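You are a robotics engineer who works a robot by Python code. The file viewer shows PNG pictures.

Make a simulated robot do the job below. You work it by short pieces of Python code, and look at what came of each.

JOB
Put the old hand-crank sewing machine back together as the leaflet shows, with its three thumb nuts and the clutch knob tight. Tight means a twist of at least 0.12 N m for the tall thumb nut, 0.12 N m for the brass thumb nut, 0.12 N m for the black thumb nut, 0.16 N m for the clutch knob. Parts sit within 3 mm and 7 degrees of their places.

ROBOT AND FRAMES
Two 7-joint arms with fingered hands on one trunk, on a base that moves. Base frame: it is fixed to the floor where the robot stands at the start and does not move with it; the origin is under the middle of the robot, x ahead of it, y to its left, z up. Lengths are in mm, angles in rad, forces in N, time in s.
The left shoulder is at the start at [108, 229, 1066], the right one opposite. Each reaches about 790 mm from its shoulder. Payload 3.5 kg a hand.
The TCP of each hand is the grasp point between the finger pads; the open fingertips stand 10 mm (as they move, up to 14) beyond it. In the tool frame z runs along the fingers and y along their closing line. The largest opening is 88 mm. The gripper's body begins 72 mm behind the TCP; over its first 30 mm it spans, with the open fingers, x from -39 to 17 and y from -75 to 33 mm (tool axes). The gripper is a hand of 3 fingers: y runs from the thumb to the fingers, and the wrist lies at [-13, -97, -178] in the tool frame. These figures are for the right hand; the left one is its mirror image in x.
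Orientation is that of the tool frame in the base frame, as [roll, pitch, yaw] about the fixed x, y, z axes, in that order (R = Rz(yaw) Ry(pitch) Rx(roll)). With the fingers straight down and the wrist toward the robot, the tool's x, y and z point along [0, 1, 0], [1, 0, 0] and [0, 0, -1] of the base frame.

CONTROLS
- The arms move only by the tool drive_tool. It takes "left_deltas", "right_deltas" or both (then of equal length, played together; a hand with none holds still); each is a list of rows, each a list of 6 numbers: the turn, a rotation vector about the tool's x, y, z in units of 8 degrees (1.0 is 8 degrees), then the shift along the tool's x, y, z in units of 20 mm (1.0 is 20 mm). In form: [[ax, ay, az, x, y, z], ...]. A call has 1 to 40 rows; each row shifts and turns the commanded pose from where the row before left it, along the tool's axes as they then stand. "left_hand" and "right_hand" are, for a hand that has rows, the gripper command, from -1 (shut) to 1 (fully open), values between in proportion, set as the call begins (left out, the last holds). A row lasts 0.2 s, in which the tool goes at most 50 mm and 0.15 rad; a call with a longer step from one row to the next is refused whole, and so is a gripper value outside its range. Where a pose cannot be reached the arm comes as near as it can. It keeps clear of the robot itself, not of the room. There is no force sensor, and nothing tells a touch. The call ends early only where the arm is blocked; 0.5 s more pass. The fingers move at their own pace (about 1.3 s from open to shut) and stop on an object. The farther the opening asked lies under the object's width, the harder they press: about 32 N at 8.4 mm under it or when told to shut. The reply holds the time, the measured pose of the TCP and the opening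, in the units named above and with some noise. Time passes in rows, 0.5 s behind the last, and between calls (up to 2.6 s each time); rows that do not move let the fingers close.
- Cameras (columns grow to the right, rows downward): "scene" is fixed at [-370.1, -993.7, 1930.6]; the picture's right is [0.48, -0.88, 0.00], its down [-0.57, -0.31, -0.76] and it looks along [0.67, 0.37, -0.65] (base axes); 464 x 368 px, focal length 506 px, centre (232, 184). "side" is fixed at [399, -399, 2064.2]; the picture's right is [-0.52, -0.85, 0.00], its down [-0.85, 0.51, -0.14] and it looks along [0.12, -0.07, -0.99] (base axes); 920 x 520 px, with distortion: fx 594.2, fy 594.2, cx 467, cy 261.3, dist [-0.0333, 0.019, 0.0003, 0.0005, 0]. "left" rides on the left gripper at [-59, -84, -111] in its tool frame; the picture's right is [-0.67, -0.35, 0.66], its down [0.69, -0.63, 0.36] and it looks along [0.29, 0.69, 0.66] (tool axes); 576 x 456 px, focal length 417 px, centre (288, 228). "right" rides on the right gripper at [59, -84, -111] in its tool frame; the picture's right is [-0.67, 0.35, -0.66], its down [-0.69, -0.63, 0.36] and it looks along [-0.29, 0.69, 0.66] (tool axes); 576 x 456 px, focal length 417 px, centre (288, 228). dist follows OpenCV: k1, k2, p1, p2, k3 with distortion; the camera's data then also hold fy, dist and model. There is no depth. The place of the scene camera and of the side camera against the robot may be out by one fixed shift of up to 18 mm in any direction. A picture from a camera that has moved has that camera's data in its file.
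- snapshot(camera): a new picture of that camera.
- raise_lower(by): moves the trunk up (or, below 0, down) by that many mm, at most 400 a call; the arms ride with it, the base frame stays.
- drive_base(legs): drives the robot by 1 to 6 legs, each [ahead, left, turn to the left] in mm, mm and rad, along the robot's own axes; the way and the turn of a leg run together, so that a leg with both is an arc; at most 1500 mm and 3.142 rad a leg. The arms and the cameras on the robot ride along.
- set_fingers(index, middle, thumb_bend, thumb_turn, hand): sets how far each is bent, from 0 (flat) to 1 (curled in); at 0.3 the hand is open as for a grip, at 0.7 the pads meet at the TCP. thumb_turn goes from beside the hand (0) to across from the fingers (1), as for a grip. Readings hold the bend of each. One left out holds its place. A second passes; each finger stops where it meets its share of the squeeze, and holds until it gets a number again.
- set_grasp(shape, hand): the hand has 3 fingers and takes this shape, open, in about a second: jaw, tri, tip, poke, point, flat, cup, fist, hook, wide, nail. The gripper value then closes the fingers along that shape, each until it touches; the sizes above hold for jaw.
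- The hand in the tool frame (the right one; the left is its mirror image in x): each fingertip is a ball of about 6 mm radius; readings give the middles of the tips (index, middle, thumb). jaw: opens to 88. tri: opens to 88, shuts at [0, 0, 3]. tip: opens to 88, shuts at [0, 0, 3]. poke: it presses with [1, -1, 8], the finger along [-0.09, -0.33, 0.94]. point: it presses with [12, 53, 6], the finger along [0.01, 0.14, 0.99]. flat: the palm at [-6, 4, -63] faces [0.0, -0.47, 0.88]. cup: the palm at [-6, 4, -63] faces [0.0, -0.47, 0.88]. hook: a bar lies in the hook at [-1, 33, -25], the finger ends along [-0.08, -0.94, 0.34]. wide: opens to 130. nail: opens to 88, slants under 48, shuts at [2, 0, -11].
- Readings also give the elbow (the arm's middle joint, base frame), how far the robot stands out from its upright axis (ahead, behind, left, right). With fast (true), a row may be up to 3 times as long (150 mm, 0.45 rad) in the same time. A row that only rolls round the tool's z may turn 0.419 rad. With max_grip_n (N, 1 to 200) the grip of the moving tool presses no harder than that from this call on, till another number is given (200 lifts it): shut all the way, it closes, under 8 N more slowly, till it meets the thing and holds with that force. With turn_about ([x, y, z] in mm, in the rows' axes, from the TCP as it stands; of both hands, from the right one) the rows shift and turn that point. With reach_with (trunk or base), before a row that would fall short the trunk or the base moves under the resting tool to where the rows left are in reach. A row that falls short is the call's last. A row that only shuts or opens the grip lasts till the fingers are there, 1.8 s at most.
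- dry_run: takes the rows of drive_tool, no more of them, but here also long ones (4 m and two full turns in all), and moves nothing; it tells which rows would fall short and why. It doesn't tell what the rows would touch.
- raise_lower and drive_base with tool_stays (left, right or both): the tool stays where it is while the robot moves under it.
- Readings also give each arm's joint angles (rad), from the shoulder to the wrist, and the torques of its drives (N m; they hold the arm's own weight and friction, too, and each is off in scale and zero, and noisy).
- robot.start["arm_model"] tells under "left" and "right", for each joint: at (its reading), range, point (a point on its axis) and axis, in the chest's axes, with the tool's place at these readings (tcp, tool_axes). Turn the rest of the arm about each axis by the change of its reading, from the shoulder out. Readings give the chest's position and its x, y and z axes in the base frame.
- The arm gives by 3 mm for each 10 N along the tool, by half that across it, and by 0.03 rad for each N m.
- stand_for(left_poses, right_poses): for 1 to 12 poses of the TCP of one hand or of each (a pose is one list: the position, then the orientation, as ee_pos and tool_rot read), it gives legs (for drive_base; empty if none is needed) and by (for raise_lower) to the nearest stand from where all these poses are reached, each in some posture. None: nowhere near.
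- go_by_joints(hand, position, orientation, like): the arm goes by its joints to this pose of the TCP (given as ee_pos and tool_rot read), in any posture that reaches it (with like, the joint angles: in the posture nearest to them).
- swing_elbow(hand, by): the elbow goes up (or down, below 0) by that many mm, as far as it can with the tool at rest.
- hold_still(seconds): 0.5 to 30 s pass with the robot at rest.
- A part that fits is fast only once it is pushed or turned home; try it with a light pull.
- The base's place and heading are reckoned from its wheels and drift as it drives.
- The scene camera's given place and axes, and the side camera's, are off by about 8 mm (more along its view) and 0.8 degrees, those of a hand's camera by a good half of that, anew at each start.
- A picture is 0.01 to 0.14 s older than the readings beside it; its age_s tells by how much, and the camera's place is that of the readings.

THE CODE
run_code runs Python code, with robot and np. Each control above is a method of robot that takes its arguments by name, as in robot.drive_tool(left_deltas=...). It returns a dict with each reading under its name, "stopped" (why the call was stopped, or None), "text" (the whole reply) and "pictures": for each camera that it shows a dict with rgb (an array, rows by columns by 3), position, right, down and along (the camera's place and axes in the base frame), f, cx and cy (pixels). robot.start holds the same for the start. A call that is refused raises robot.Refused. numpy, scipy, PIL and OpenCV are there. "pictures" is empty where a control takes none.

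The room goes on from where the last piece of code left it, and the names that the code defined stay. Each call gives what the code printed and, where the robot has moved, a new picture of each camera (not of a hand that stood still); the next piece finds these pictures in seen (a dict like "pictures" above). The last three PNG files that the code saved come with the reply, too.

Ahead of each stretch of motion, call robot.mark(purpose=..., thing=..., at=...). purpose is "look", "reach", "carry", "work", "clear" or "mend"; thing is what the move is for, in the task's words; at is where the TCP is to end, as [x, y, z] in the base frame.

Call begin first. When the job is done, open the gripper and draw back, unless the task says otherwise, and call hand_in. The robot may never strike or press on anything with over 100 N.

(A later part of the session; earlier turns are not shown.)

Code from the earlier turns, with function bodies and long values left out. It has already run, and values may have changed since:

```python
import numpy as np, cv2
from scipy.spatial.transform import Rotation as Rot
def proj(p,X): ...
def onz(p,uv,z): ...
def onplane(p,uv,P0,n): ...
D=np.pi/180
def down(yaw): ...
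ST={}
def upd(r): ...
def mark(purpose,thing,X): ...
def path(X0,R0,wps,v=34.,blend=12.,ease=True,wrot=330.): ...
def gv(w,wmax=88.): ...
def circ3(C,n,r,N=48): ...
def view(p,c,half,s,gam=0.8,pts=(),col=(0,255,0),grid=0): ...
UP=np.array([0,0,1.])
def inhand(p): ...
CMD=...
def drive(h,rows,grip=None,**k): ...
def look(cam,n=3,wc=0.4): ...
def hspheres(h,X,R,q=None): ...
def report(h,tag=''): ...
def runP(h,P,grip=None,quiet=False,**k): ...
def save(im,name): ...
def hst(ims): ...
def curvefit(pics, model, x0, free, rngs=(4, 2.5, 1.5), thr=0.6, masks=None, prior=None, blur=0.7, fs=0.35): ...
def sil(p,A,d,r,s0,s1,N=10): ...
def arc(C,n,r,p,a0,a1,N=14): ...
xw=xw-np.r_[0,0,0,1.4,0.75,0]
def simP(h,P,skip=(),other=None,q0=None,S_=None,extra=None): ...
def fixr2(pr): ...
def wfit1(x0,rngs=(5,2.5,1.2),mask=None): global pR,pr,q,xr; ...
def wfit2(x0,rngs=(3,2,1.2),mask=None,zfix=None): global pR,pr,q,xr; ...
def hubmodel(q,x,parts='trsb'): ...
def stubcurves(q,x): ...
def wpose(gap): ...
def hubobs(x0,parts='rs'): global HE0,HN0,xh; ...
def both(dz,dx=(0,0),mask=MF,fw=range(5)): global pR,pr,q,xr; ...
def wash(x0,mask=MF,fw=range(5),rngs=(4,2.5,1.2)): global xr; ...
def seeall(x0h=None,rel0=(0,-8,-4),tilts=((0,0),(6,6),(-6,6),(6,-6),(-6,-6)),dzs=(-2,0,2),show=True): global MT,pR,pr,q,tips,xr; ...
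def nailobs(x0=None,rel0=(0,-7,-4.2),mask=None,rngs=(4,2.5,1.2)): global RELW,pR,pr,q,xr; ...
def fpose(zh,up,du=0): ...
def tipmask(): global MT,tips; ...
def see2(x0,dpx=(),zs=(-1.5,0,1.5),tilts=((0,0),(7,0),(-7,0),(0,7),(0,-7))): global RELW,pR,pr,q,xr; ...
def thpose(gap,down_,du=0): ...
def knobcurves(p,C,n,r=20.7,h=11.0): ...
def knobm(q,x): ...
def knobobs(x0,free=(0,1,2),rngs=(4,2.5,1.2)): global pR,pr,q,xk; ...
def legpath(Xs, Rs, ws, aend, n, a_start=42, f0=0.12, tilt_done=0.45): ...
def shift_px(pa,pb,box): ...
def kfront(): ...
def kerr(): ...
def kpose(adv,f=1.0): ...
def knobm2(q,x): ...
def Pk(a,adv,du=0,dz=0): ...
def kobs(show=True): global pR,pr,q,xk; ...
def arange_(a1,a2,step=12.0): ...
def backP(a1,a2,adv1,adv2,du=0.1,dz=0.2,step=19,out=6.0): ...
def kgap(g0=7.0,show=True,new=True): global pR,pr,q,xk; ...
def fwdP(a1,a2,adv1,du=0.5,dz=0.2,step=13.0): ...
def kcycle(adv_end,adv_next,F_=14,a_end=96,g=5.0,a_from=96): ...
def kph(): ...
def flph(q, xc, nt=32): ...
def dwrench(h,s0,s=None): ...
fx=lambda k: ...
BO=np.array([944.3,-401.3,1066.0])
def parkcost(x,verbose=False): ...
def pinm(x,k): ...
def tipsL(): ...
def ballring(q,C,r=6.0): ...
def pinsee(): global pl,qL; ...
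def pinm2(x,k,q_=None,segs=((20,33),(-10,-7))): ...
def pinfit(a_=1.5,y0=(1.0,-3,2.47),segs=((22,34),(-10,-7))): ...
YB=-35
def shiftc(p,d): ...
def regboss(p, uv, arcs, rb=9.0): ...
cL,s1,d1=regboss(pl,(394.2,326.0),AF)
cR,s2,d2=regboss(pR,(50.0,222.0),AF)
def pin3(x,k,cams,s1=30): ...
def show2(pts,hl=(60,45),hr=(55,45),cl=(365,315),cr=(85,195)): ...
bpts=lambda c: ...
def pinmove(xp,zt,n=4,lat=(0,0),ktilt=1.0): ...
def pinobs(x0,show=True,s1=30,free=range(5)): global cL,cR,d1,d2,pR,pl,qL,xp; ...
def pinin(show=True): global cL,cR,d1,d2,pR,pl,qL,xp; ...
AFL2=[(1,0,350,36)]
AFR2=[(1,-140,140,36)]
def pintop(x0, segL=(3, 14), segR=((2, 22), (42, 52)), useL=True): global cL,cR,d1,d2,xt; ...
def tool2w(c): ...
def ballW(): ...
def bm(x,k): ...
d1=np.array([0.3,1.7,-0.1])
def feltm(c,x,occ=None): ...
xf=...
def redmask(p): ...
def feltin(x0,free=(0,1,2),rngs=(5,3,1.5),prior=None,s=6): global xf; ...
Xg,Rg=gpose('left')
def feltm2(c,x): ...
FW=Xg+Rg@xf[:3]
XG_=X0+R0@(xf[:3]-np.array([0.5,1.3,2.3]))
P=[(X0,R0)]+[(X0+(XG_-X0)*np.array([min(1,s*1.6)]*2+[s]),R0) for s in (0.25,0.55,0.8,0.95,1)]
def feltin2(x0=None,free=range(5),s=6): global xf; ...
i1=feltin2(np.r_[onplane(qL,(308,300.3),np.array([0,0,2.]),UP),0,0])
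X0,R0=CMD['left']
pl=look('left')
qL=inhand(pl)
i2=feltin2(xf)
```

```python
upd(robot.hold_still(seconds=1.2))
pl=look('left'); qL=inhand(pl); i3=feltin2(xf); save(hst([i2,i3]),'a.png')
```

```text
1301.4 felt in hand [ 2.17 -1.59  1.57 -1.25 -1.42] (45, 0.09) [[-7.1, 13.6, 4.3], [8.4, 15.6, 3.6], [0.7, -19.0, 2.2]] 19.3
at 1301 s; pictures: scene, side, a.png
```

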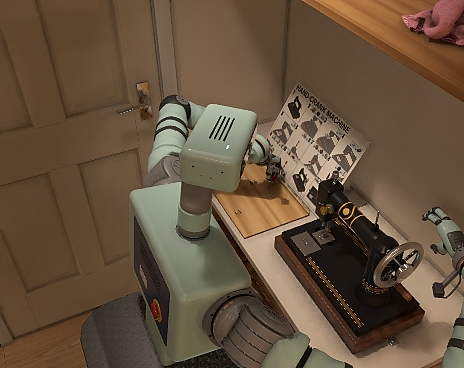

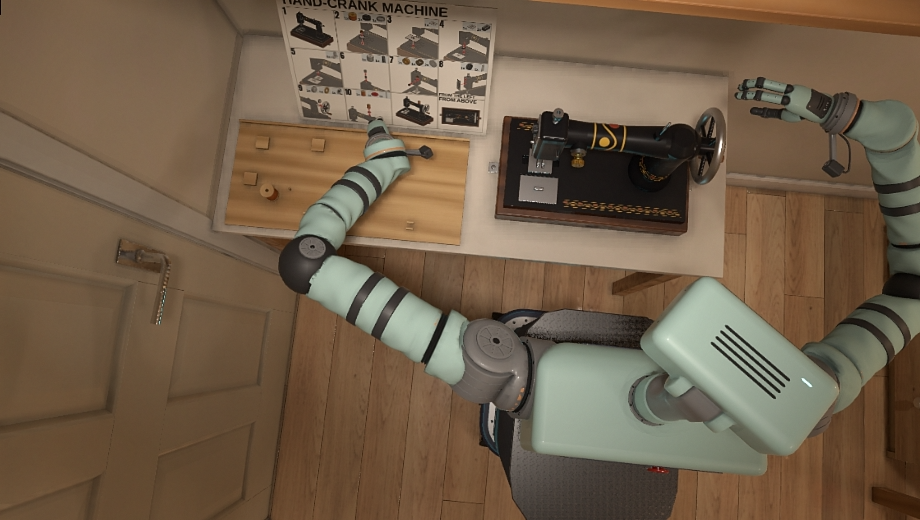

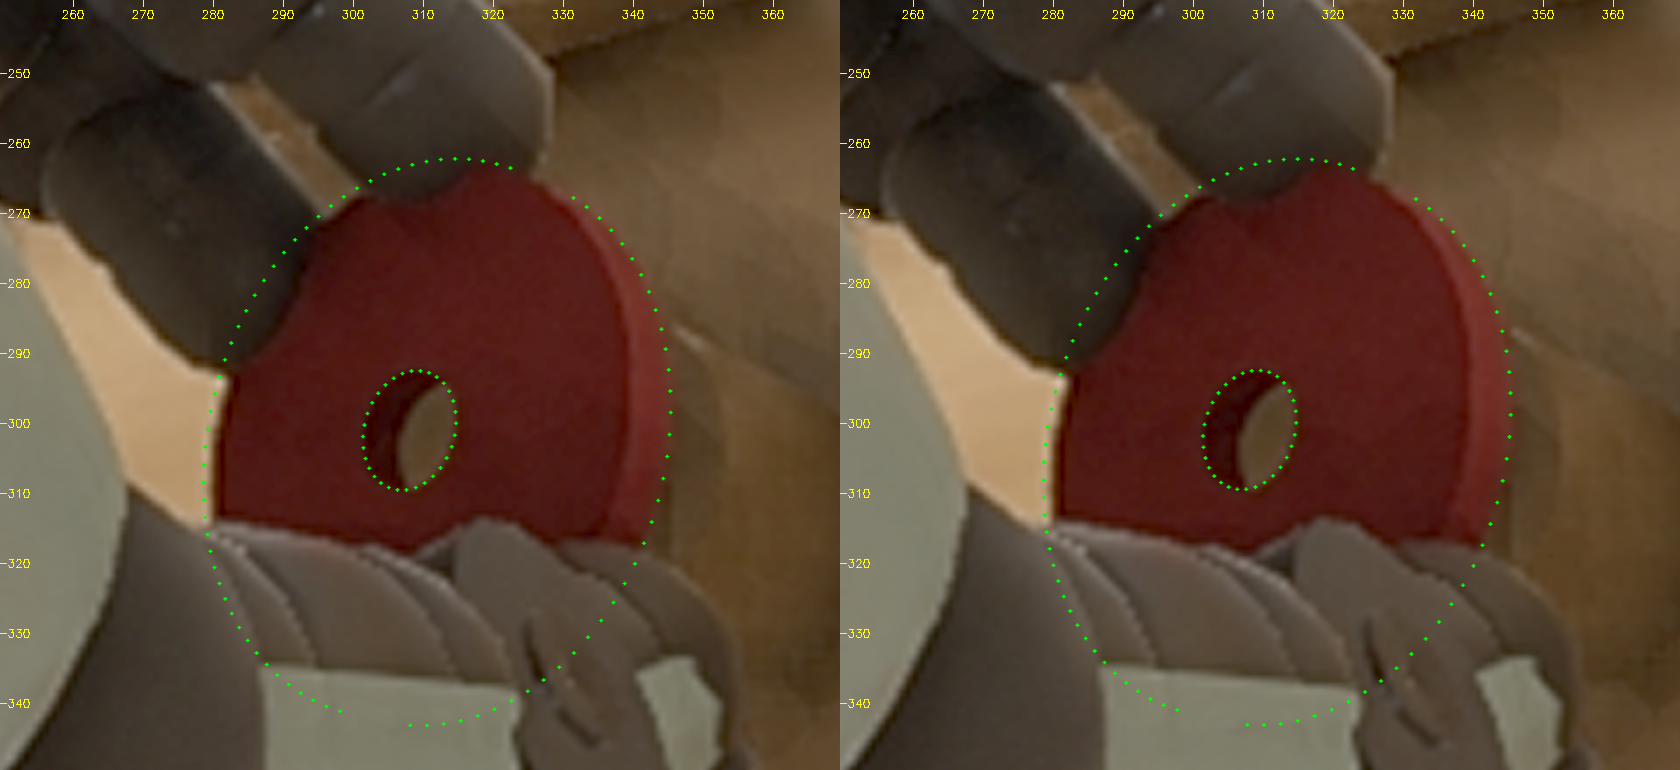

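```python
RB_=down(YB); PTOP=BO-np.array([0.4,1.7,0])+np.array([-0.3,0.5,48.6])
XA=PTOP-RB_@np.array([xf[0],xf[1],4.1])+UP*8+np.array([0.8,0.9,0])
P=path(*CMD['left'],[(np.array([955,90,900.]),down(25)),(np.array([935,-60,1105.]),down(0)),(np.array([935,-200,1150.]),down(-20)),(XA+np.array([-2,25,22]),RB_),(XA,RB_)],v=38,blend=35)
o=simP('left',P,skip=('stand',),other=hspheres('right',*CMD['right']))
mark('carry','red felt',XA-UP*50)
runP('left',P)
pl=look('left'); qL=inhand(pl); pR=fixr2(look('right')); i1=feltin2(xf)
cR,sb,d2=regboss(pR,proj(shiftc(pR,d2),BO).ravel(),AFR2); print(d2)
save(hst([view(pl,(345,305),(75,55),6.5,gam=0.55),view(cR,(115,170),(65,55),6.5,gam=0.55)]),'a.png')
```

```text
left rows 21 err 0.2 dq 0.11 m 0.4 q [ 1.91  0.75 -1.21  1.72  1.84 -1.48  1.31] 
    clear [(5.0, 'pin', 1, 20), (33.9, 'rail', 0, 0)] other 78
left t 1306.8 cmd [ 944.5 -404.3 1126.7] rd [ 0.  -0.4 -0.1] G [-1.1 -0.4 -0.3] rot [-0.2 -0.  -0.1] w 18.3 F [-1.1  1.1  1.2] t567 [-0.1   0.08  0.02]
     q [ 1.93  0.76 -1.22  1.74  1.84 -1.48  1.32]
1306.8 felt in hand [ 3.69 -0.63  2.66 -1.53  0.52] (52, 0.14) [[-7.3, 12.6, 3.3], [8.3, 15.5, 2.7], [0.1, -18.3, 2.0]] 18.3
[1.6 0.  1.2]
at 1307 s; pictures: scene, left, side, a.png
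```

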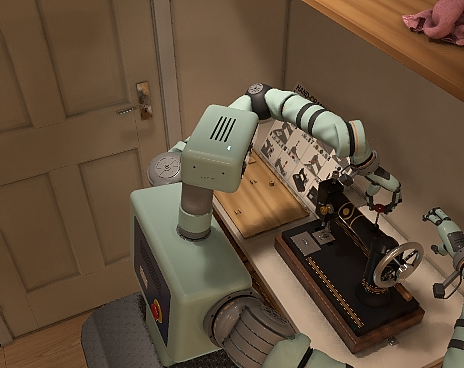

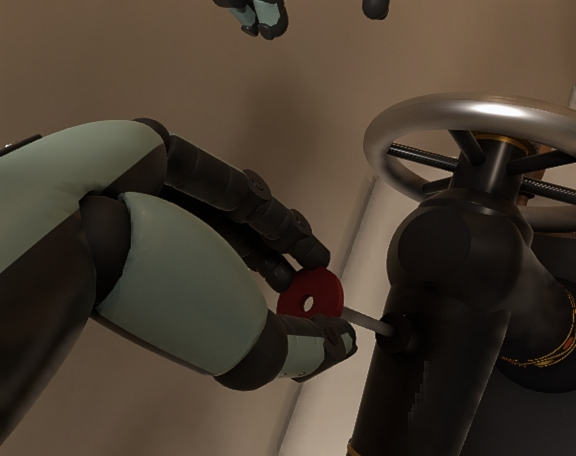

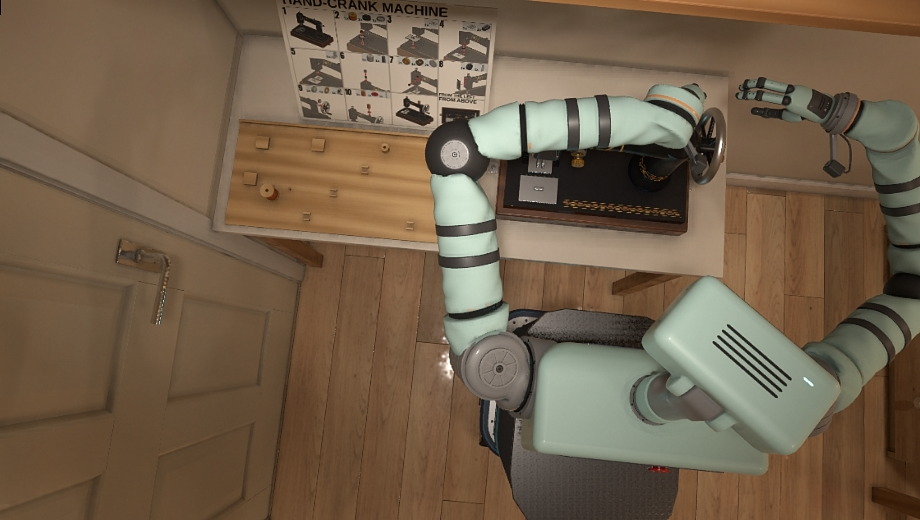

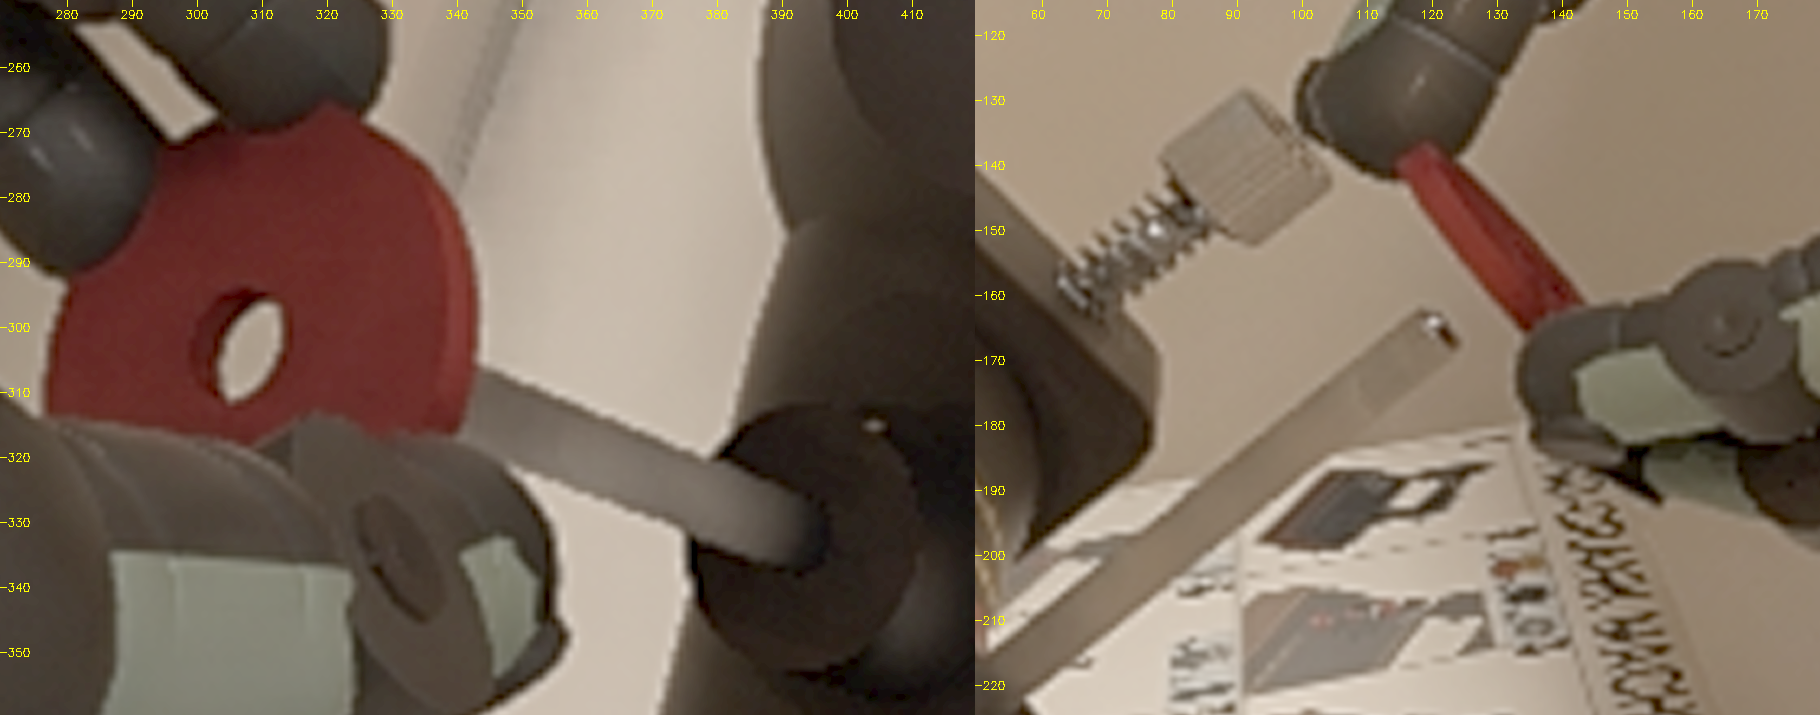

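```python
def scaleR(c,k=1/1.027):
    q_=dict(c); q_['position']=BO+(c['position']-BO)*k; return q_
def pinfit2(segL,segR,top=True):
    global xt
    def m(x,k):
        d=np.array([x[0]*D,x[1]*D,1.]); d/=np.linalg.norm(d); A=BO+np.array([x[3],x[4],0])
        if k==1: return sil(cL,A,d,2.47,*segL,12)
        return sil(cRs,A,d,2.47,*segR,20)+([arc(A+d*x[2],d,1.8,cRs,130,230,7)] if top else [])
    xt,st_,E=curvefit([cRs,cL],m,xt,[0,1,2,3,4] if top else [0,1,3,4],rngs=(2.5,1.6,1.0),thr=0.3,prior=[5,5,5,0.4,0.4]); print('pin',xt.round(2),st_)
    return [np.concatenate(m(xt,k)) for k in (1,0)]
def feltW(x,k):
    n=np.array([x[3]*D,x[4]*D,1.]); n/=np.linalg.norm(n); C=BO+np.array(x[:3])
    if k==0: return [arc(C,n,14.0,cL,85,275,50),circ3(C,n,3.0,32),arc(C-n*2.5,n,14.0,cL,-75,75,36)]
    return [arc(C,n,14.0,cRs,130,230,20),arc(C-n*2.5,n,14.0,cRs,-50,50,20)]
def feltobs(x0,segL=(3,28),segR=(3,44),top=True,new=True):
    global pl,qL,pR,cL,cR,cRs,d1,d2,xw
    if new: pl=look('left'); qL=inhand(pl); pR=fixr2(look('right'))
    cR,sb,d2=regboss(pR,proj(shiftc(pR,d2),BO).ravel(),AFR2); cRs=scaleR(cR)
    cL,sa,d1=regboss(pl,proj(shiftc(pl,d1),BO).ravel(),AFL2); print(sa,d1,sb,d2)
    pp=pinfit2(segL,segR,top)
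    m=~(cv2.dilate(redmask(pl).astype(np.uint8),np.ones((5,5),np.uint8))>0); yy,xx=np.mgrid[:456,:576]
    for c in tipsL(): u_=proj(qL,c).ravel(); m|=np.hypot(xx-u_[0],yy-u_[1])<19
    m|=(yy>312); m&=~(np.hypot(xx-307,yy-302)<12)
    mr=~(cv2.dilate(redmask(pR).astype(np.uint8),np.ones((5,5),np.uint8))>0)
    xw,st_,E=curvefit([cL,cRs],feltW,x0,range(5),rngs=(3,1.8,1.0),thr=0.3,masks=[m,mr],prior=[3,3,3,5,5])
    ax_=np.array([xt[3]+xt[0]*D*xt[2],xt[4]+xt[1]*D*xt[2],xt[2]]); print(ST['clock'],'felt',xw.round(2),st_,'bottom centre - pin top',(xw[:3]-np.array([xw[3]*D,xw[4]*D,1])*2.5-ax_).round(2))
    save(hst([view(cL,(340,305),(70,50),7,gam=0.55,pts=[np.r_[pp[0],np.concatenate(feltW(xw,0))]]),view(cRs,(115,165),(55,50),7,gam=0.55,pts=[np.r_[pp[1],np.concatenate(feltW(xw,1))]])]),'a.png')
    return xw[:3]-np.array([xw[3]*D,xw[4]*D,1])*2.5-ax_
xt=np.array([-0.5,0.5,48.6,0.1,0.1]); d1=np.array([0.4,1.7,0.])
cL=shiftc(pl,d1); f0=onz(cL,(306.3,303),BO[2]+58.5)-BO; print(f0)
e=feltobs(np.r_[f0,0,0],new=False)
```

```text
[ 1.03  2.02 58.5 ]
(33, 0.21) [0.2 1.8 0.1] (33, 0.19) [1.6 0.  1.2]
pin [-0.53  0.56 48.64  0.11 -0.01] (68, 0.2)
1306.8 felt [ 2.16  1.9  57.35 -0.95 -1.52] (75, 0.12) bottom centre - pin top [2.54 1.5  6.21]
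at 1307 s; pictures: a.png
```

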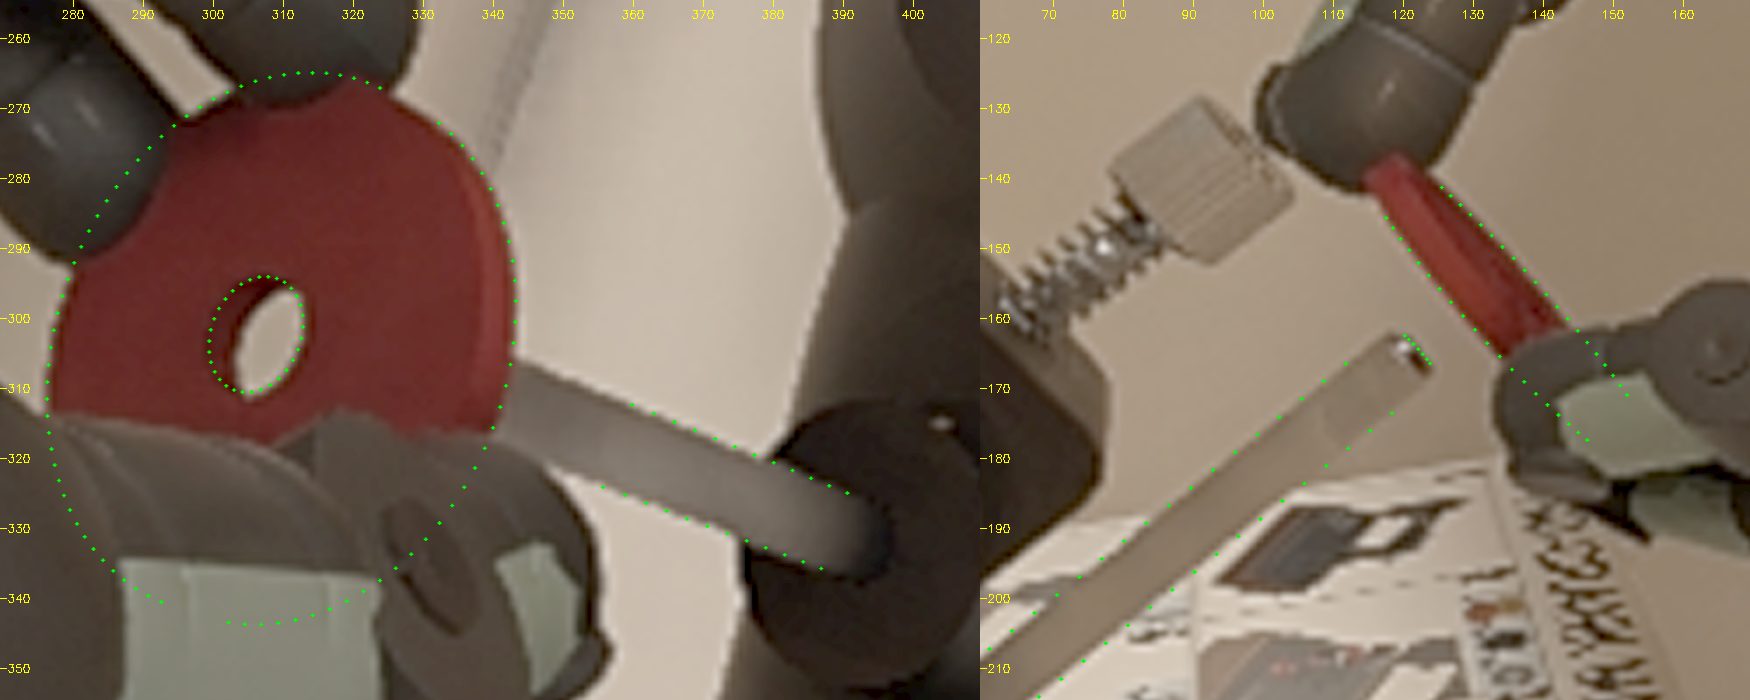

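```python
X0,R0=CMD['left']; dl=-e+np.array([0,0,1.3])
runP('left',[(X0+dl*np.array([min(1,s*1.5)]*2+[s]),R0) for s in (0.35,0.75,1)])
e=feltobs(xw+np.r_[dl,0,0],segL=(3,22))
```

```text
left t 1307.6 cmd [ 941.9 -405.8 1121.8] rd [0.  0.2 1.5] G [-1.  -0.5 -0.3] rot [-0.3 -0.1  0. ] w 18.3 F [-0.9  0.9  1. ] t567 [-0.11  0.08  0.  ]
     q [ 1.92  0.76 -1.22  1.76  1.83 -1.47  1.33]
(34, 0.25) [0.2 1.9 0.1] (33, 0.21) [1.6 0.  1.3]
pin [-0.43  0.73 47.5   0.06  0.02] (68, 0.19)
1307.6 felt [-0.86  0.73 53.63 -0.54 -1.41] (75, 0.19) bottom centre - pin top [-0.53  0.16  3.63]
at 1308 s; pictures: scene, left, side, a.png
```

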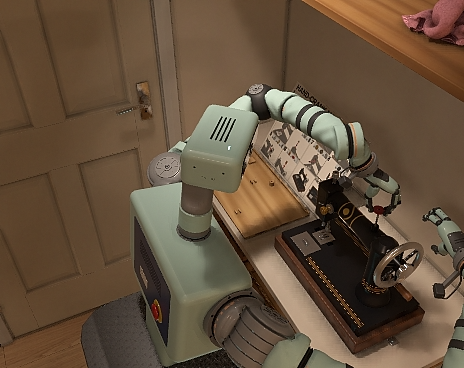

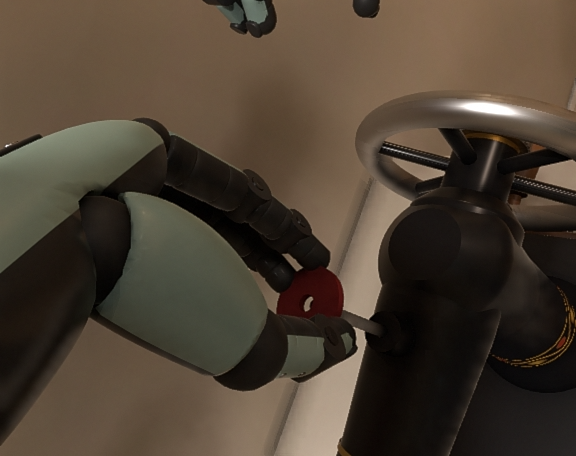

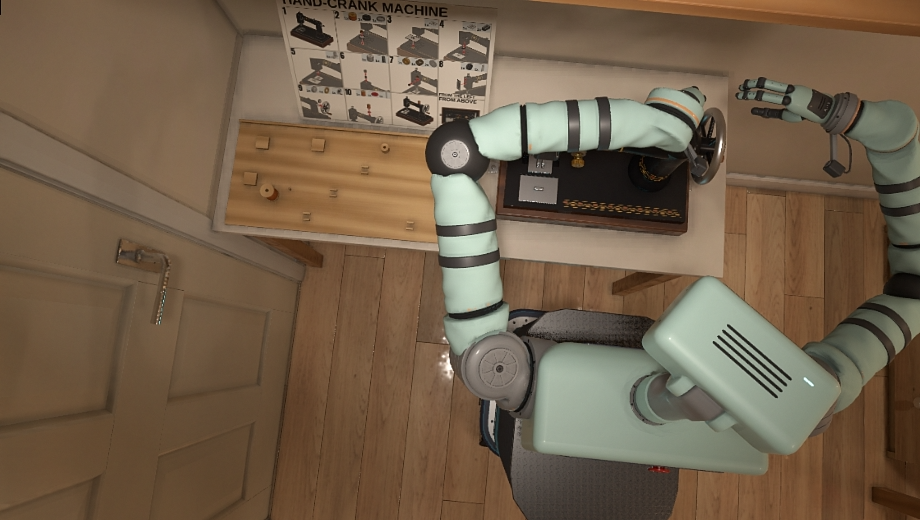

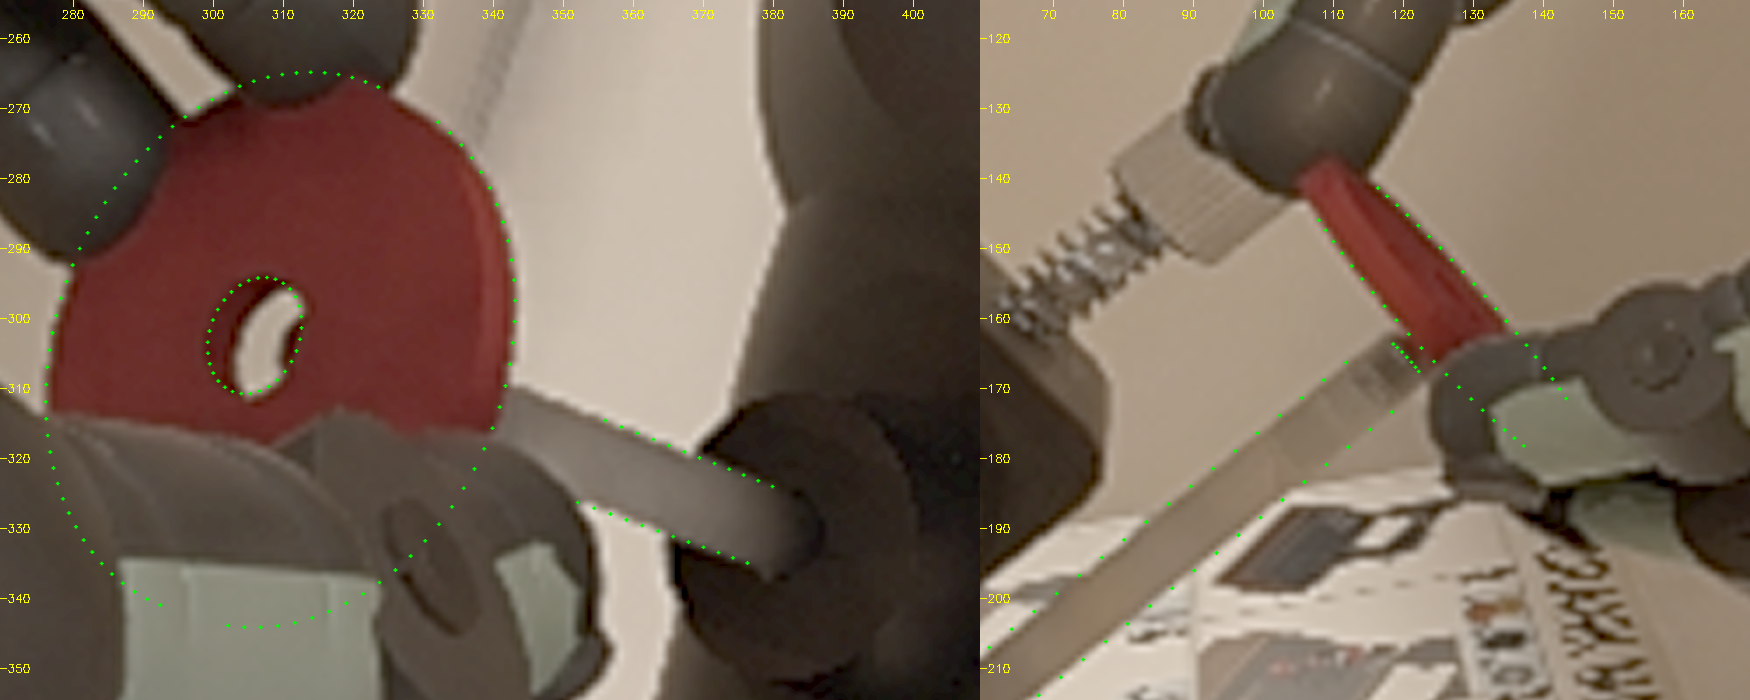

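```python
X0,R0=CMD['left']; dl=np.array([0.5,-0.2,-3.8])
runP('left',[(X0+dl*np.array([min(1,s*2)]*2+[s]),R0) for s in (0.35,0.7,1)])
xt[2]=48.6; e=feltobs(xw+np.r_[dl,0,0],segL=(3,19),segR=(3,40),top=False)
```

```text
left t 1308.4 cmd [ 942.4 -406.  1118. ] rd [-1.  -0.5  0. ] G [-1.1  2.3 -0.4] rot [-0.2 -0.1 -0. ] w 18.3 F [-0.1 -0.   1. ] t567 [ 0.03 -0.03  0.  ]
     q [ 1.92  0.76 -1.23  1.76  1.82 -1.47  1.33]
(36, 0.33) [0.2 1.9 0.1] (33, 0.2) [1.5 0.1 1.2]
pin [-0.78  1.19 48.6   0.09 -0.02] (62, 0.2)
1308.4 felt [-0.45  1.03 49.35 -0.48 -1.42] (74, 0.17) bottom centre - pin top [ 0.14  0.1  -1.75]
at 1308 s; pictures: scene, left, side, a.png
```

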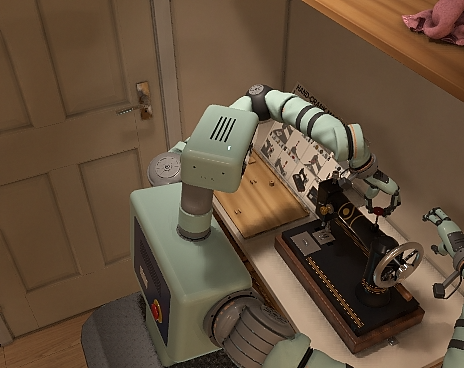

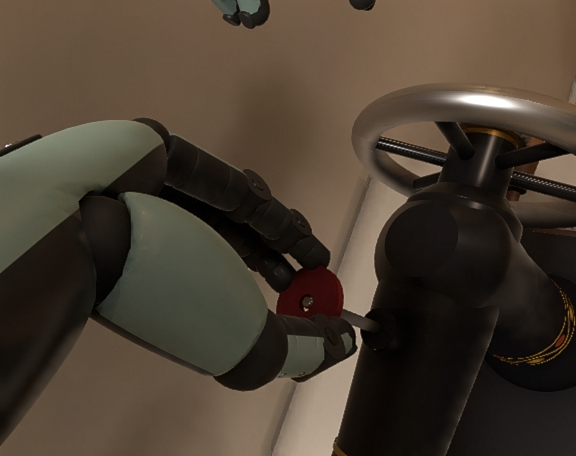

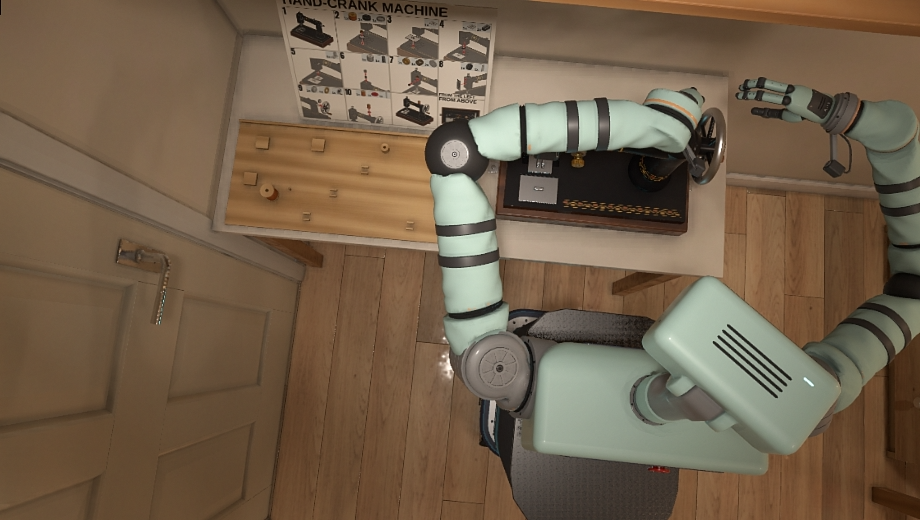

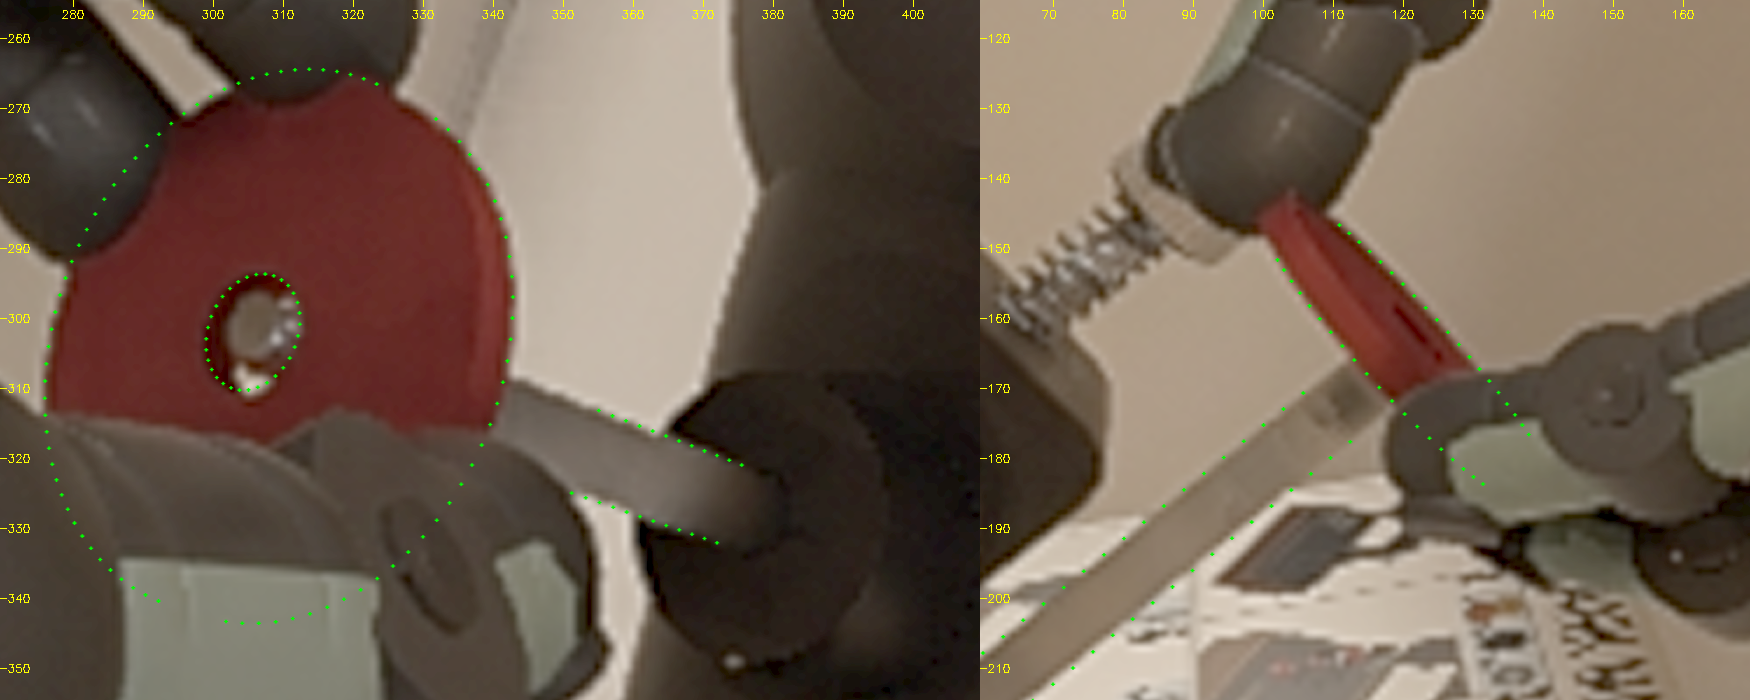

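```python
X0,R0=CMD['left']; dl=np.array([0.45,-1.2,-41.5])
P=[(X0+dl*s,R0) for s in (0.05,0.14,0.28,0.46,0.64,0.8,0.92,1)]
o=simP('left',P,skip=('pin',))
runP('left',P)
pl=look('left'); qL=inhand(pl); pR=fixr2(look('right')); print(ST['left_fingertips'])
save(hst([view(pl,(320,290),(90,70),5.5,gam=0.5),view(pR,(75,195),(70,65),6,gam=0.55)]),'a.png')
```

```text
left rows 8 err 0.1 dq 0.02 m 0.73 q [ 1.84  0.74 -1.26  1.78  1.71 -1.42  1.35] 
    clear [(6.2, 'pillar', 0, 7), (7.8, 'arm', 0, 7)] 
left t 1310.3 cmd [ 942.9 -407.2 1076.5] rd [-1.   0.1  0.5] G [-0.4  0.4  0.1] rot [-0.1 -0.  -0.1] w 18.3 F [0.6 1.  1.5] t567 [0.22 0.11 0.02]
     q [ 1.84  0.74 -1.26  1.8   1.71 -1.42  1.37]
[[-7.3, 12.6, 3.3], [8.3, 15.5, 2.7], [0.1, -18.3, 2.0]]
at 1310 s; pictures: scene, left, side, a.png
```

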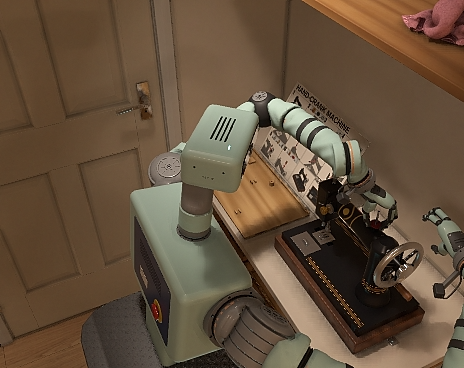

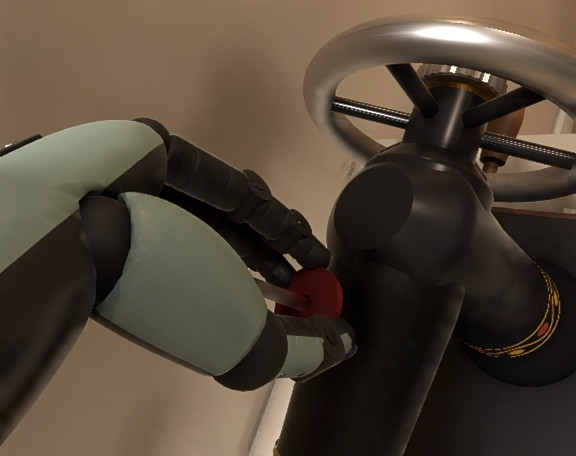

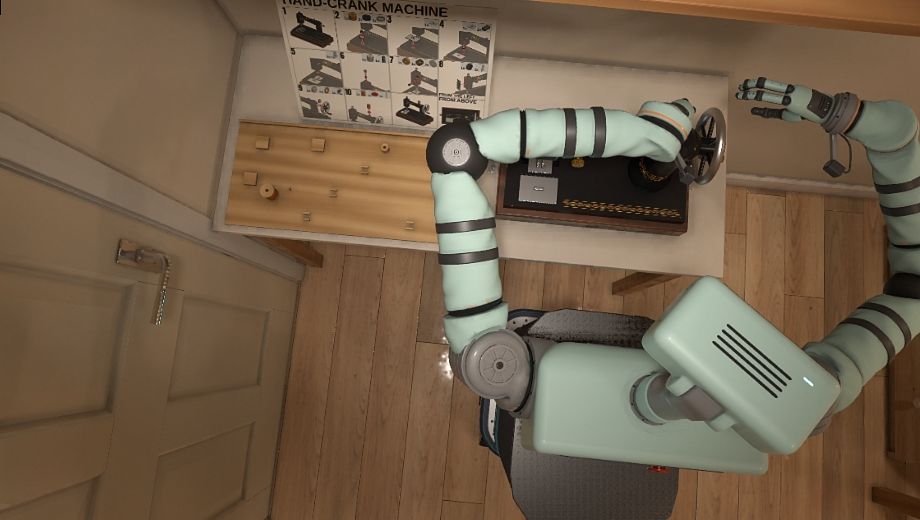

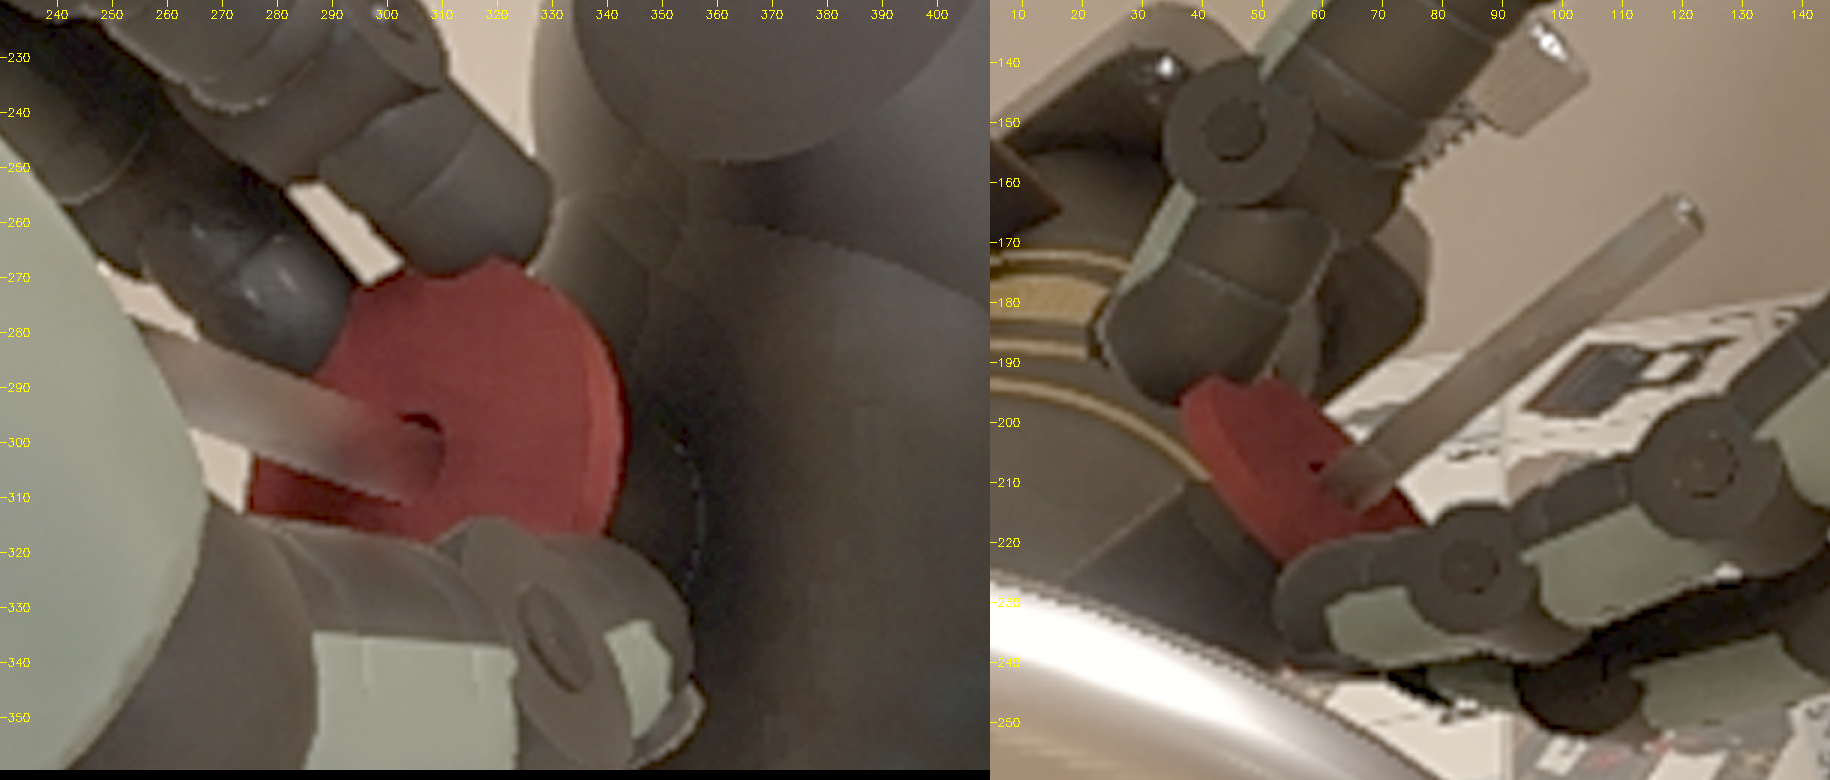

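```python
X0,R0=CMD['left']
runP('left',[(X0-UP*z,R0) for z in (2.2,4.2)],quiet=True)
X0,R0=CMD['left']; SP=np.array([839.3,361,827.]); YS=35
P1=[(X0,R0)]+path(X0,R0,[(X0+UP*68,R0),(np.array([925,-200,1165.]),down(-20)),(np.array([880,60,1060.]),down(8)),(SP+np.array([0,-25,70]),down(YS)),(SP+UP*20,down(YS))],v=42,blend=18)
o=simP('left',P1,skip=('spool',)); print([ (p[0]-X0).round().tolist() for p in P1[:6]])
```

```text
left rows 26 err 0.2 dq 0.25 m 0.3 q [ 1.05  1.79 -1.84  1.25  2.29 -0.22  0.1 ] 
    clear [(-9.7, 'pin', 5, 0), (3.6, 'pillar', 0, 0), (3.7, 'arm', 0, 0)] 
[[0.0, 0.0, 0.0], [-0.0, 0.0, 12.0], [-0.0, 0.0, 41.0], [-1.0, 14.0, 69.0], [-5.0, 54.0, 74.0], [-8.0, 95.0, 79.0]]
at 1311 s; pictures: scene, left, side
```

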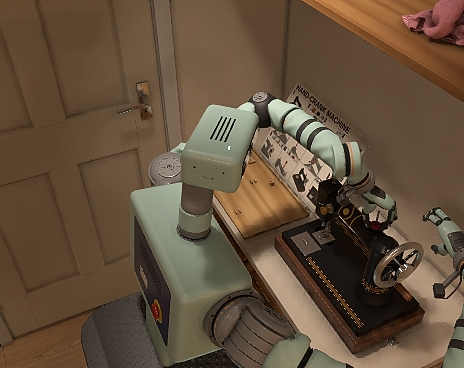

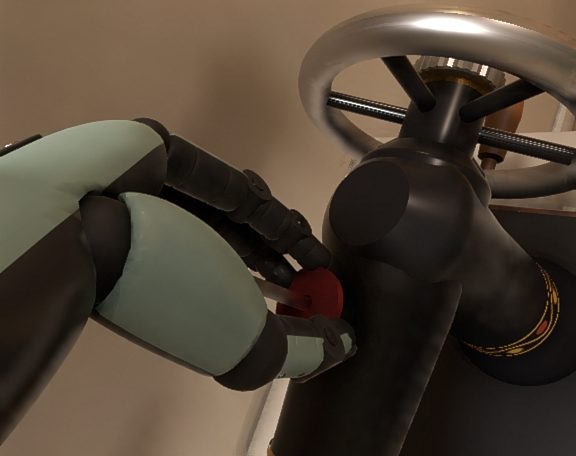

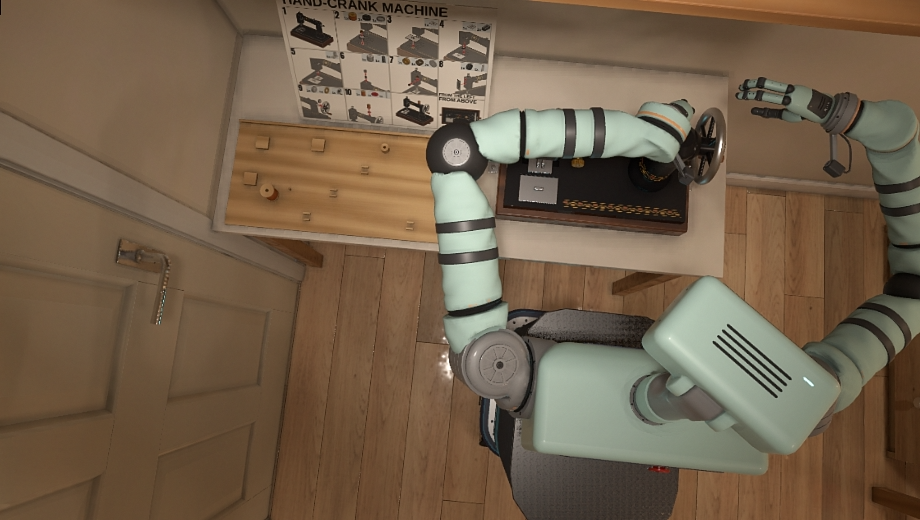

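```python
YS=50
Pa=[(X0,R0)]+[(X0+np.array(d_),R0) for d_ in ([0,0,6],[0,0,22],[0,0,44],[0,1,63],[-1,12,77])]
Pb=path(*Pa[-1],[(np.array([925,-200,1165.]),down(-18)),(np.array([880,60,1060.]),down(18)),(SP+np.array([0,-25,70]),down(YS)),(SP+UP*20,down(YS))],v=42,blend=30)
Pb=Pb[1:] if np.linalg.norm(Pb[1][0]-Pa[-1][0])<46 else Pb
P1=Pa+Pb; o=simP('left',P1,skip=('spool',))
mark('reach','spool',SP-UP*5)
runP('left',P1,grip=gv(38))
pl=look('left'); qL=inhand(pl); pR=fixr2(look('right')); print(ST['left_fingertips'])
save(hst([view(pl,(330,295),(100,80),4.8,gam=0.6),view(pR,(75,195),(70,65),6,gam=0.55)]),'a.png')
```

```text
left rows 28 err 0.1 dq 0.14 m 0.27 q [ 1.15  1.79 -1.9   1.32  1.47 -0.36  1.2 ] 
    clear [(-9.7, 'pin', 5, 0), (3.6, 'pillar', 0, 0), (3.7, 'arm', 0, 0)] 
left t 1318.2 cmd [839.3 361.  847. ] rd [-2.2  2.6  0.8] G [-1.8  3.5  0.2] rot [-0.1  0.3 -0.3] w 38.0 F [ 1.1  1.7 -1.7] t567 [ 0.04 -0.04 -0.01]
     q [ 1.11  1.79 -1.85  1.31  1.5  -0.36  1.16]
[[-7.9, 25.4, 3.4], [8.2, 25.1, 4.1], [0.4, -25.3, 3.2]]
at 1318 s; pictures: scene, left, side, a.png
```

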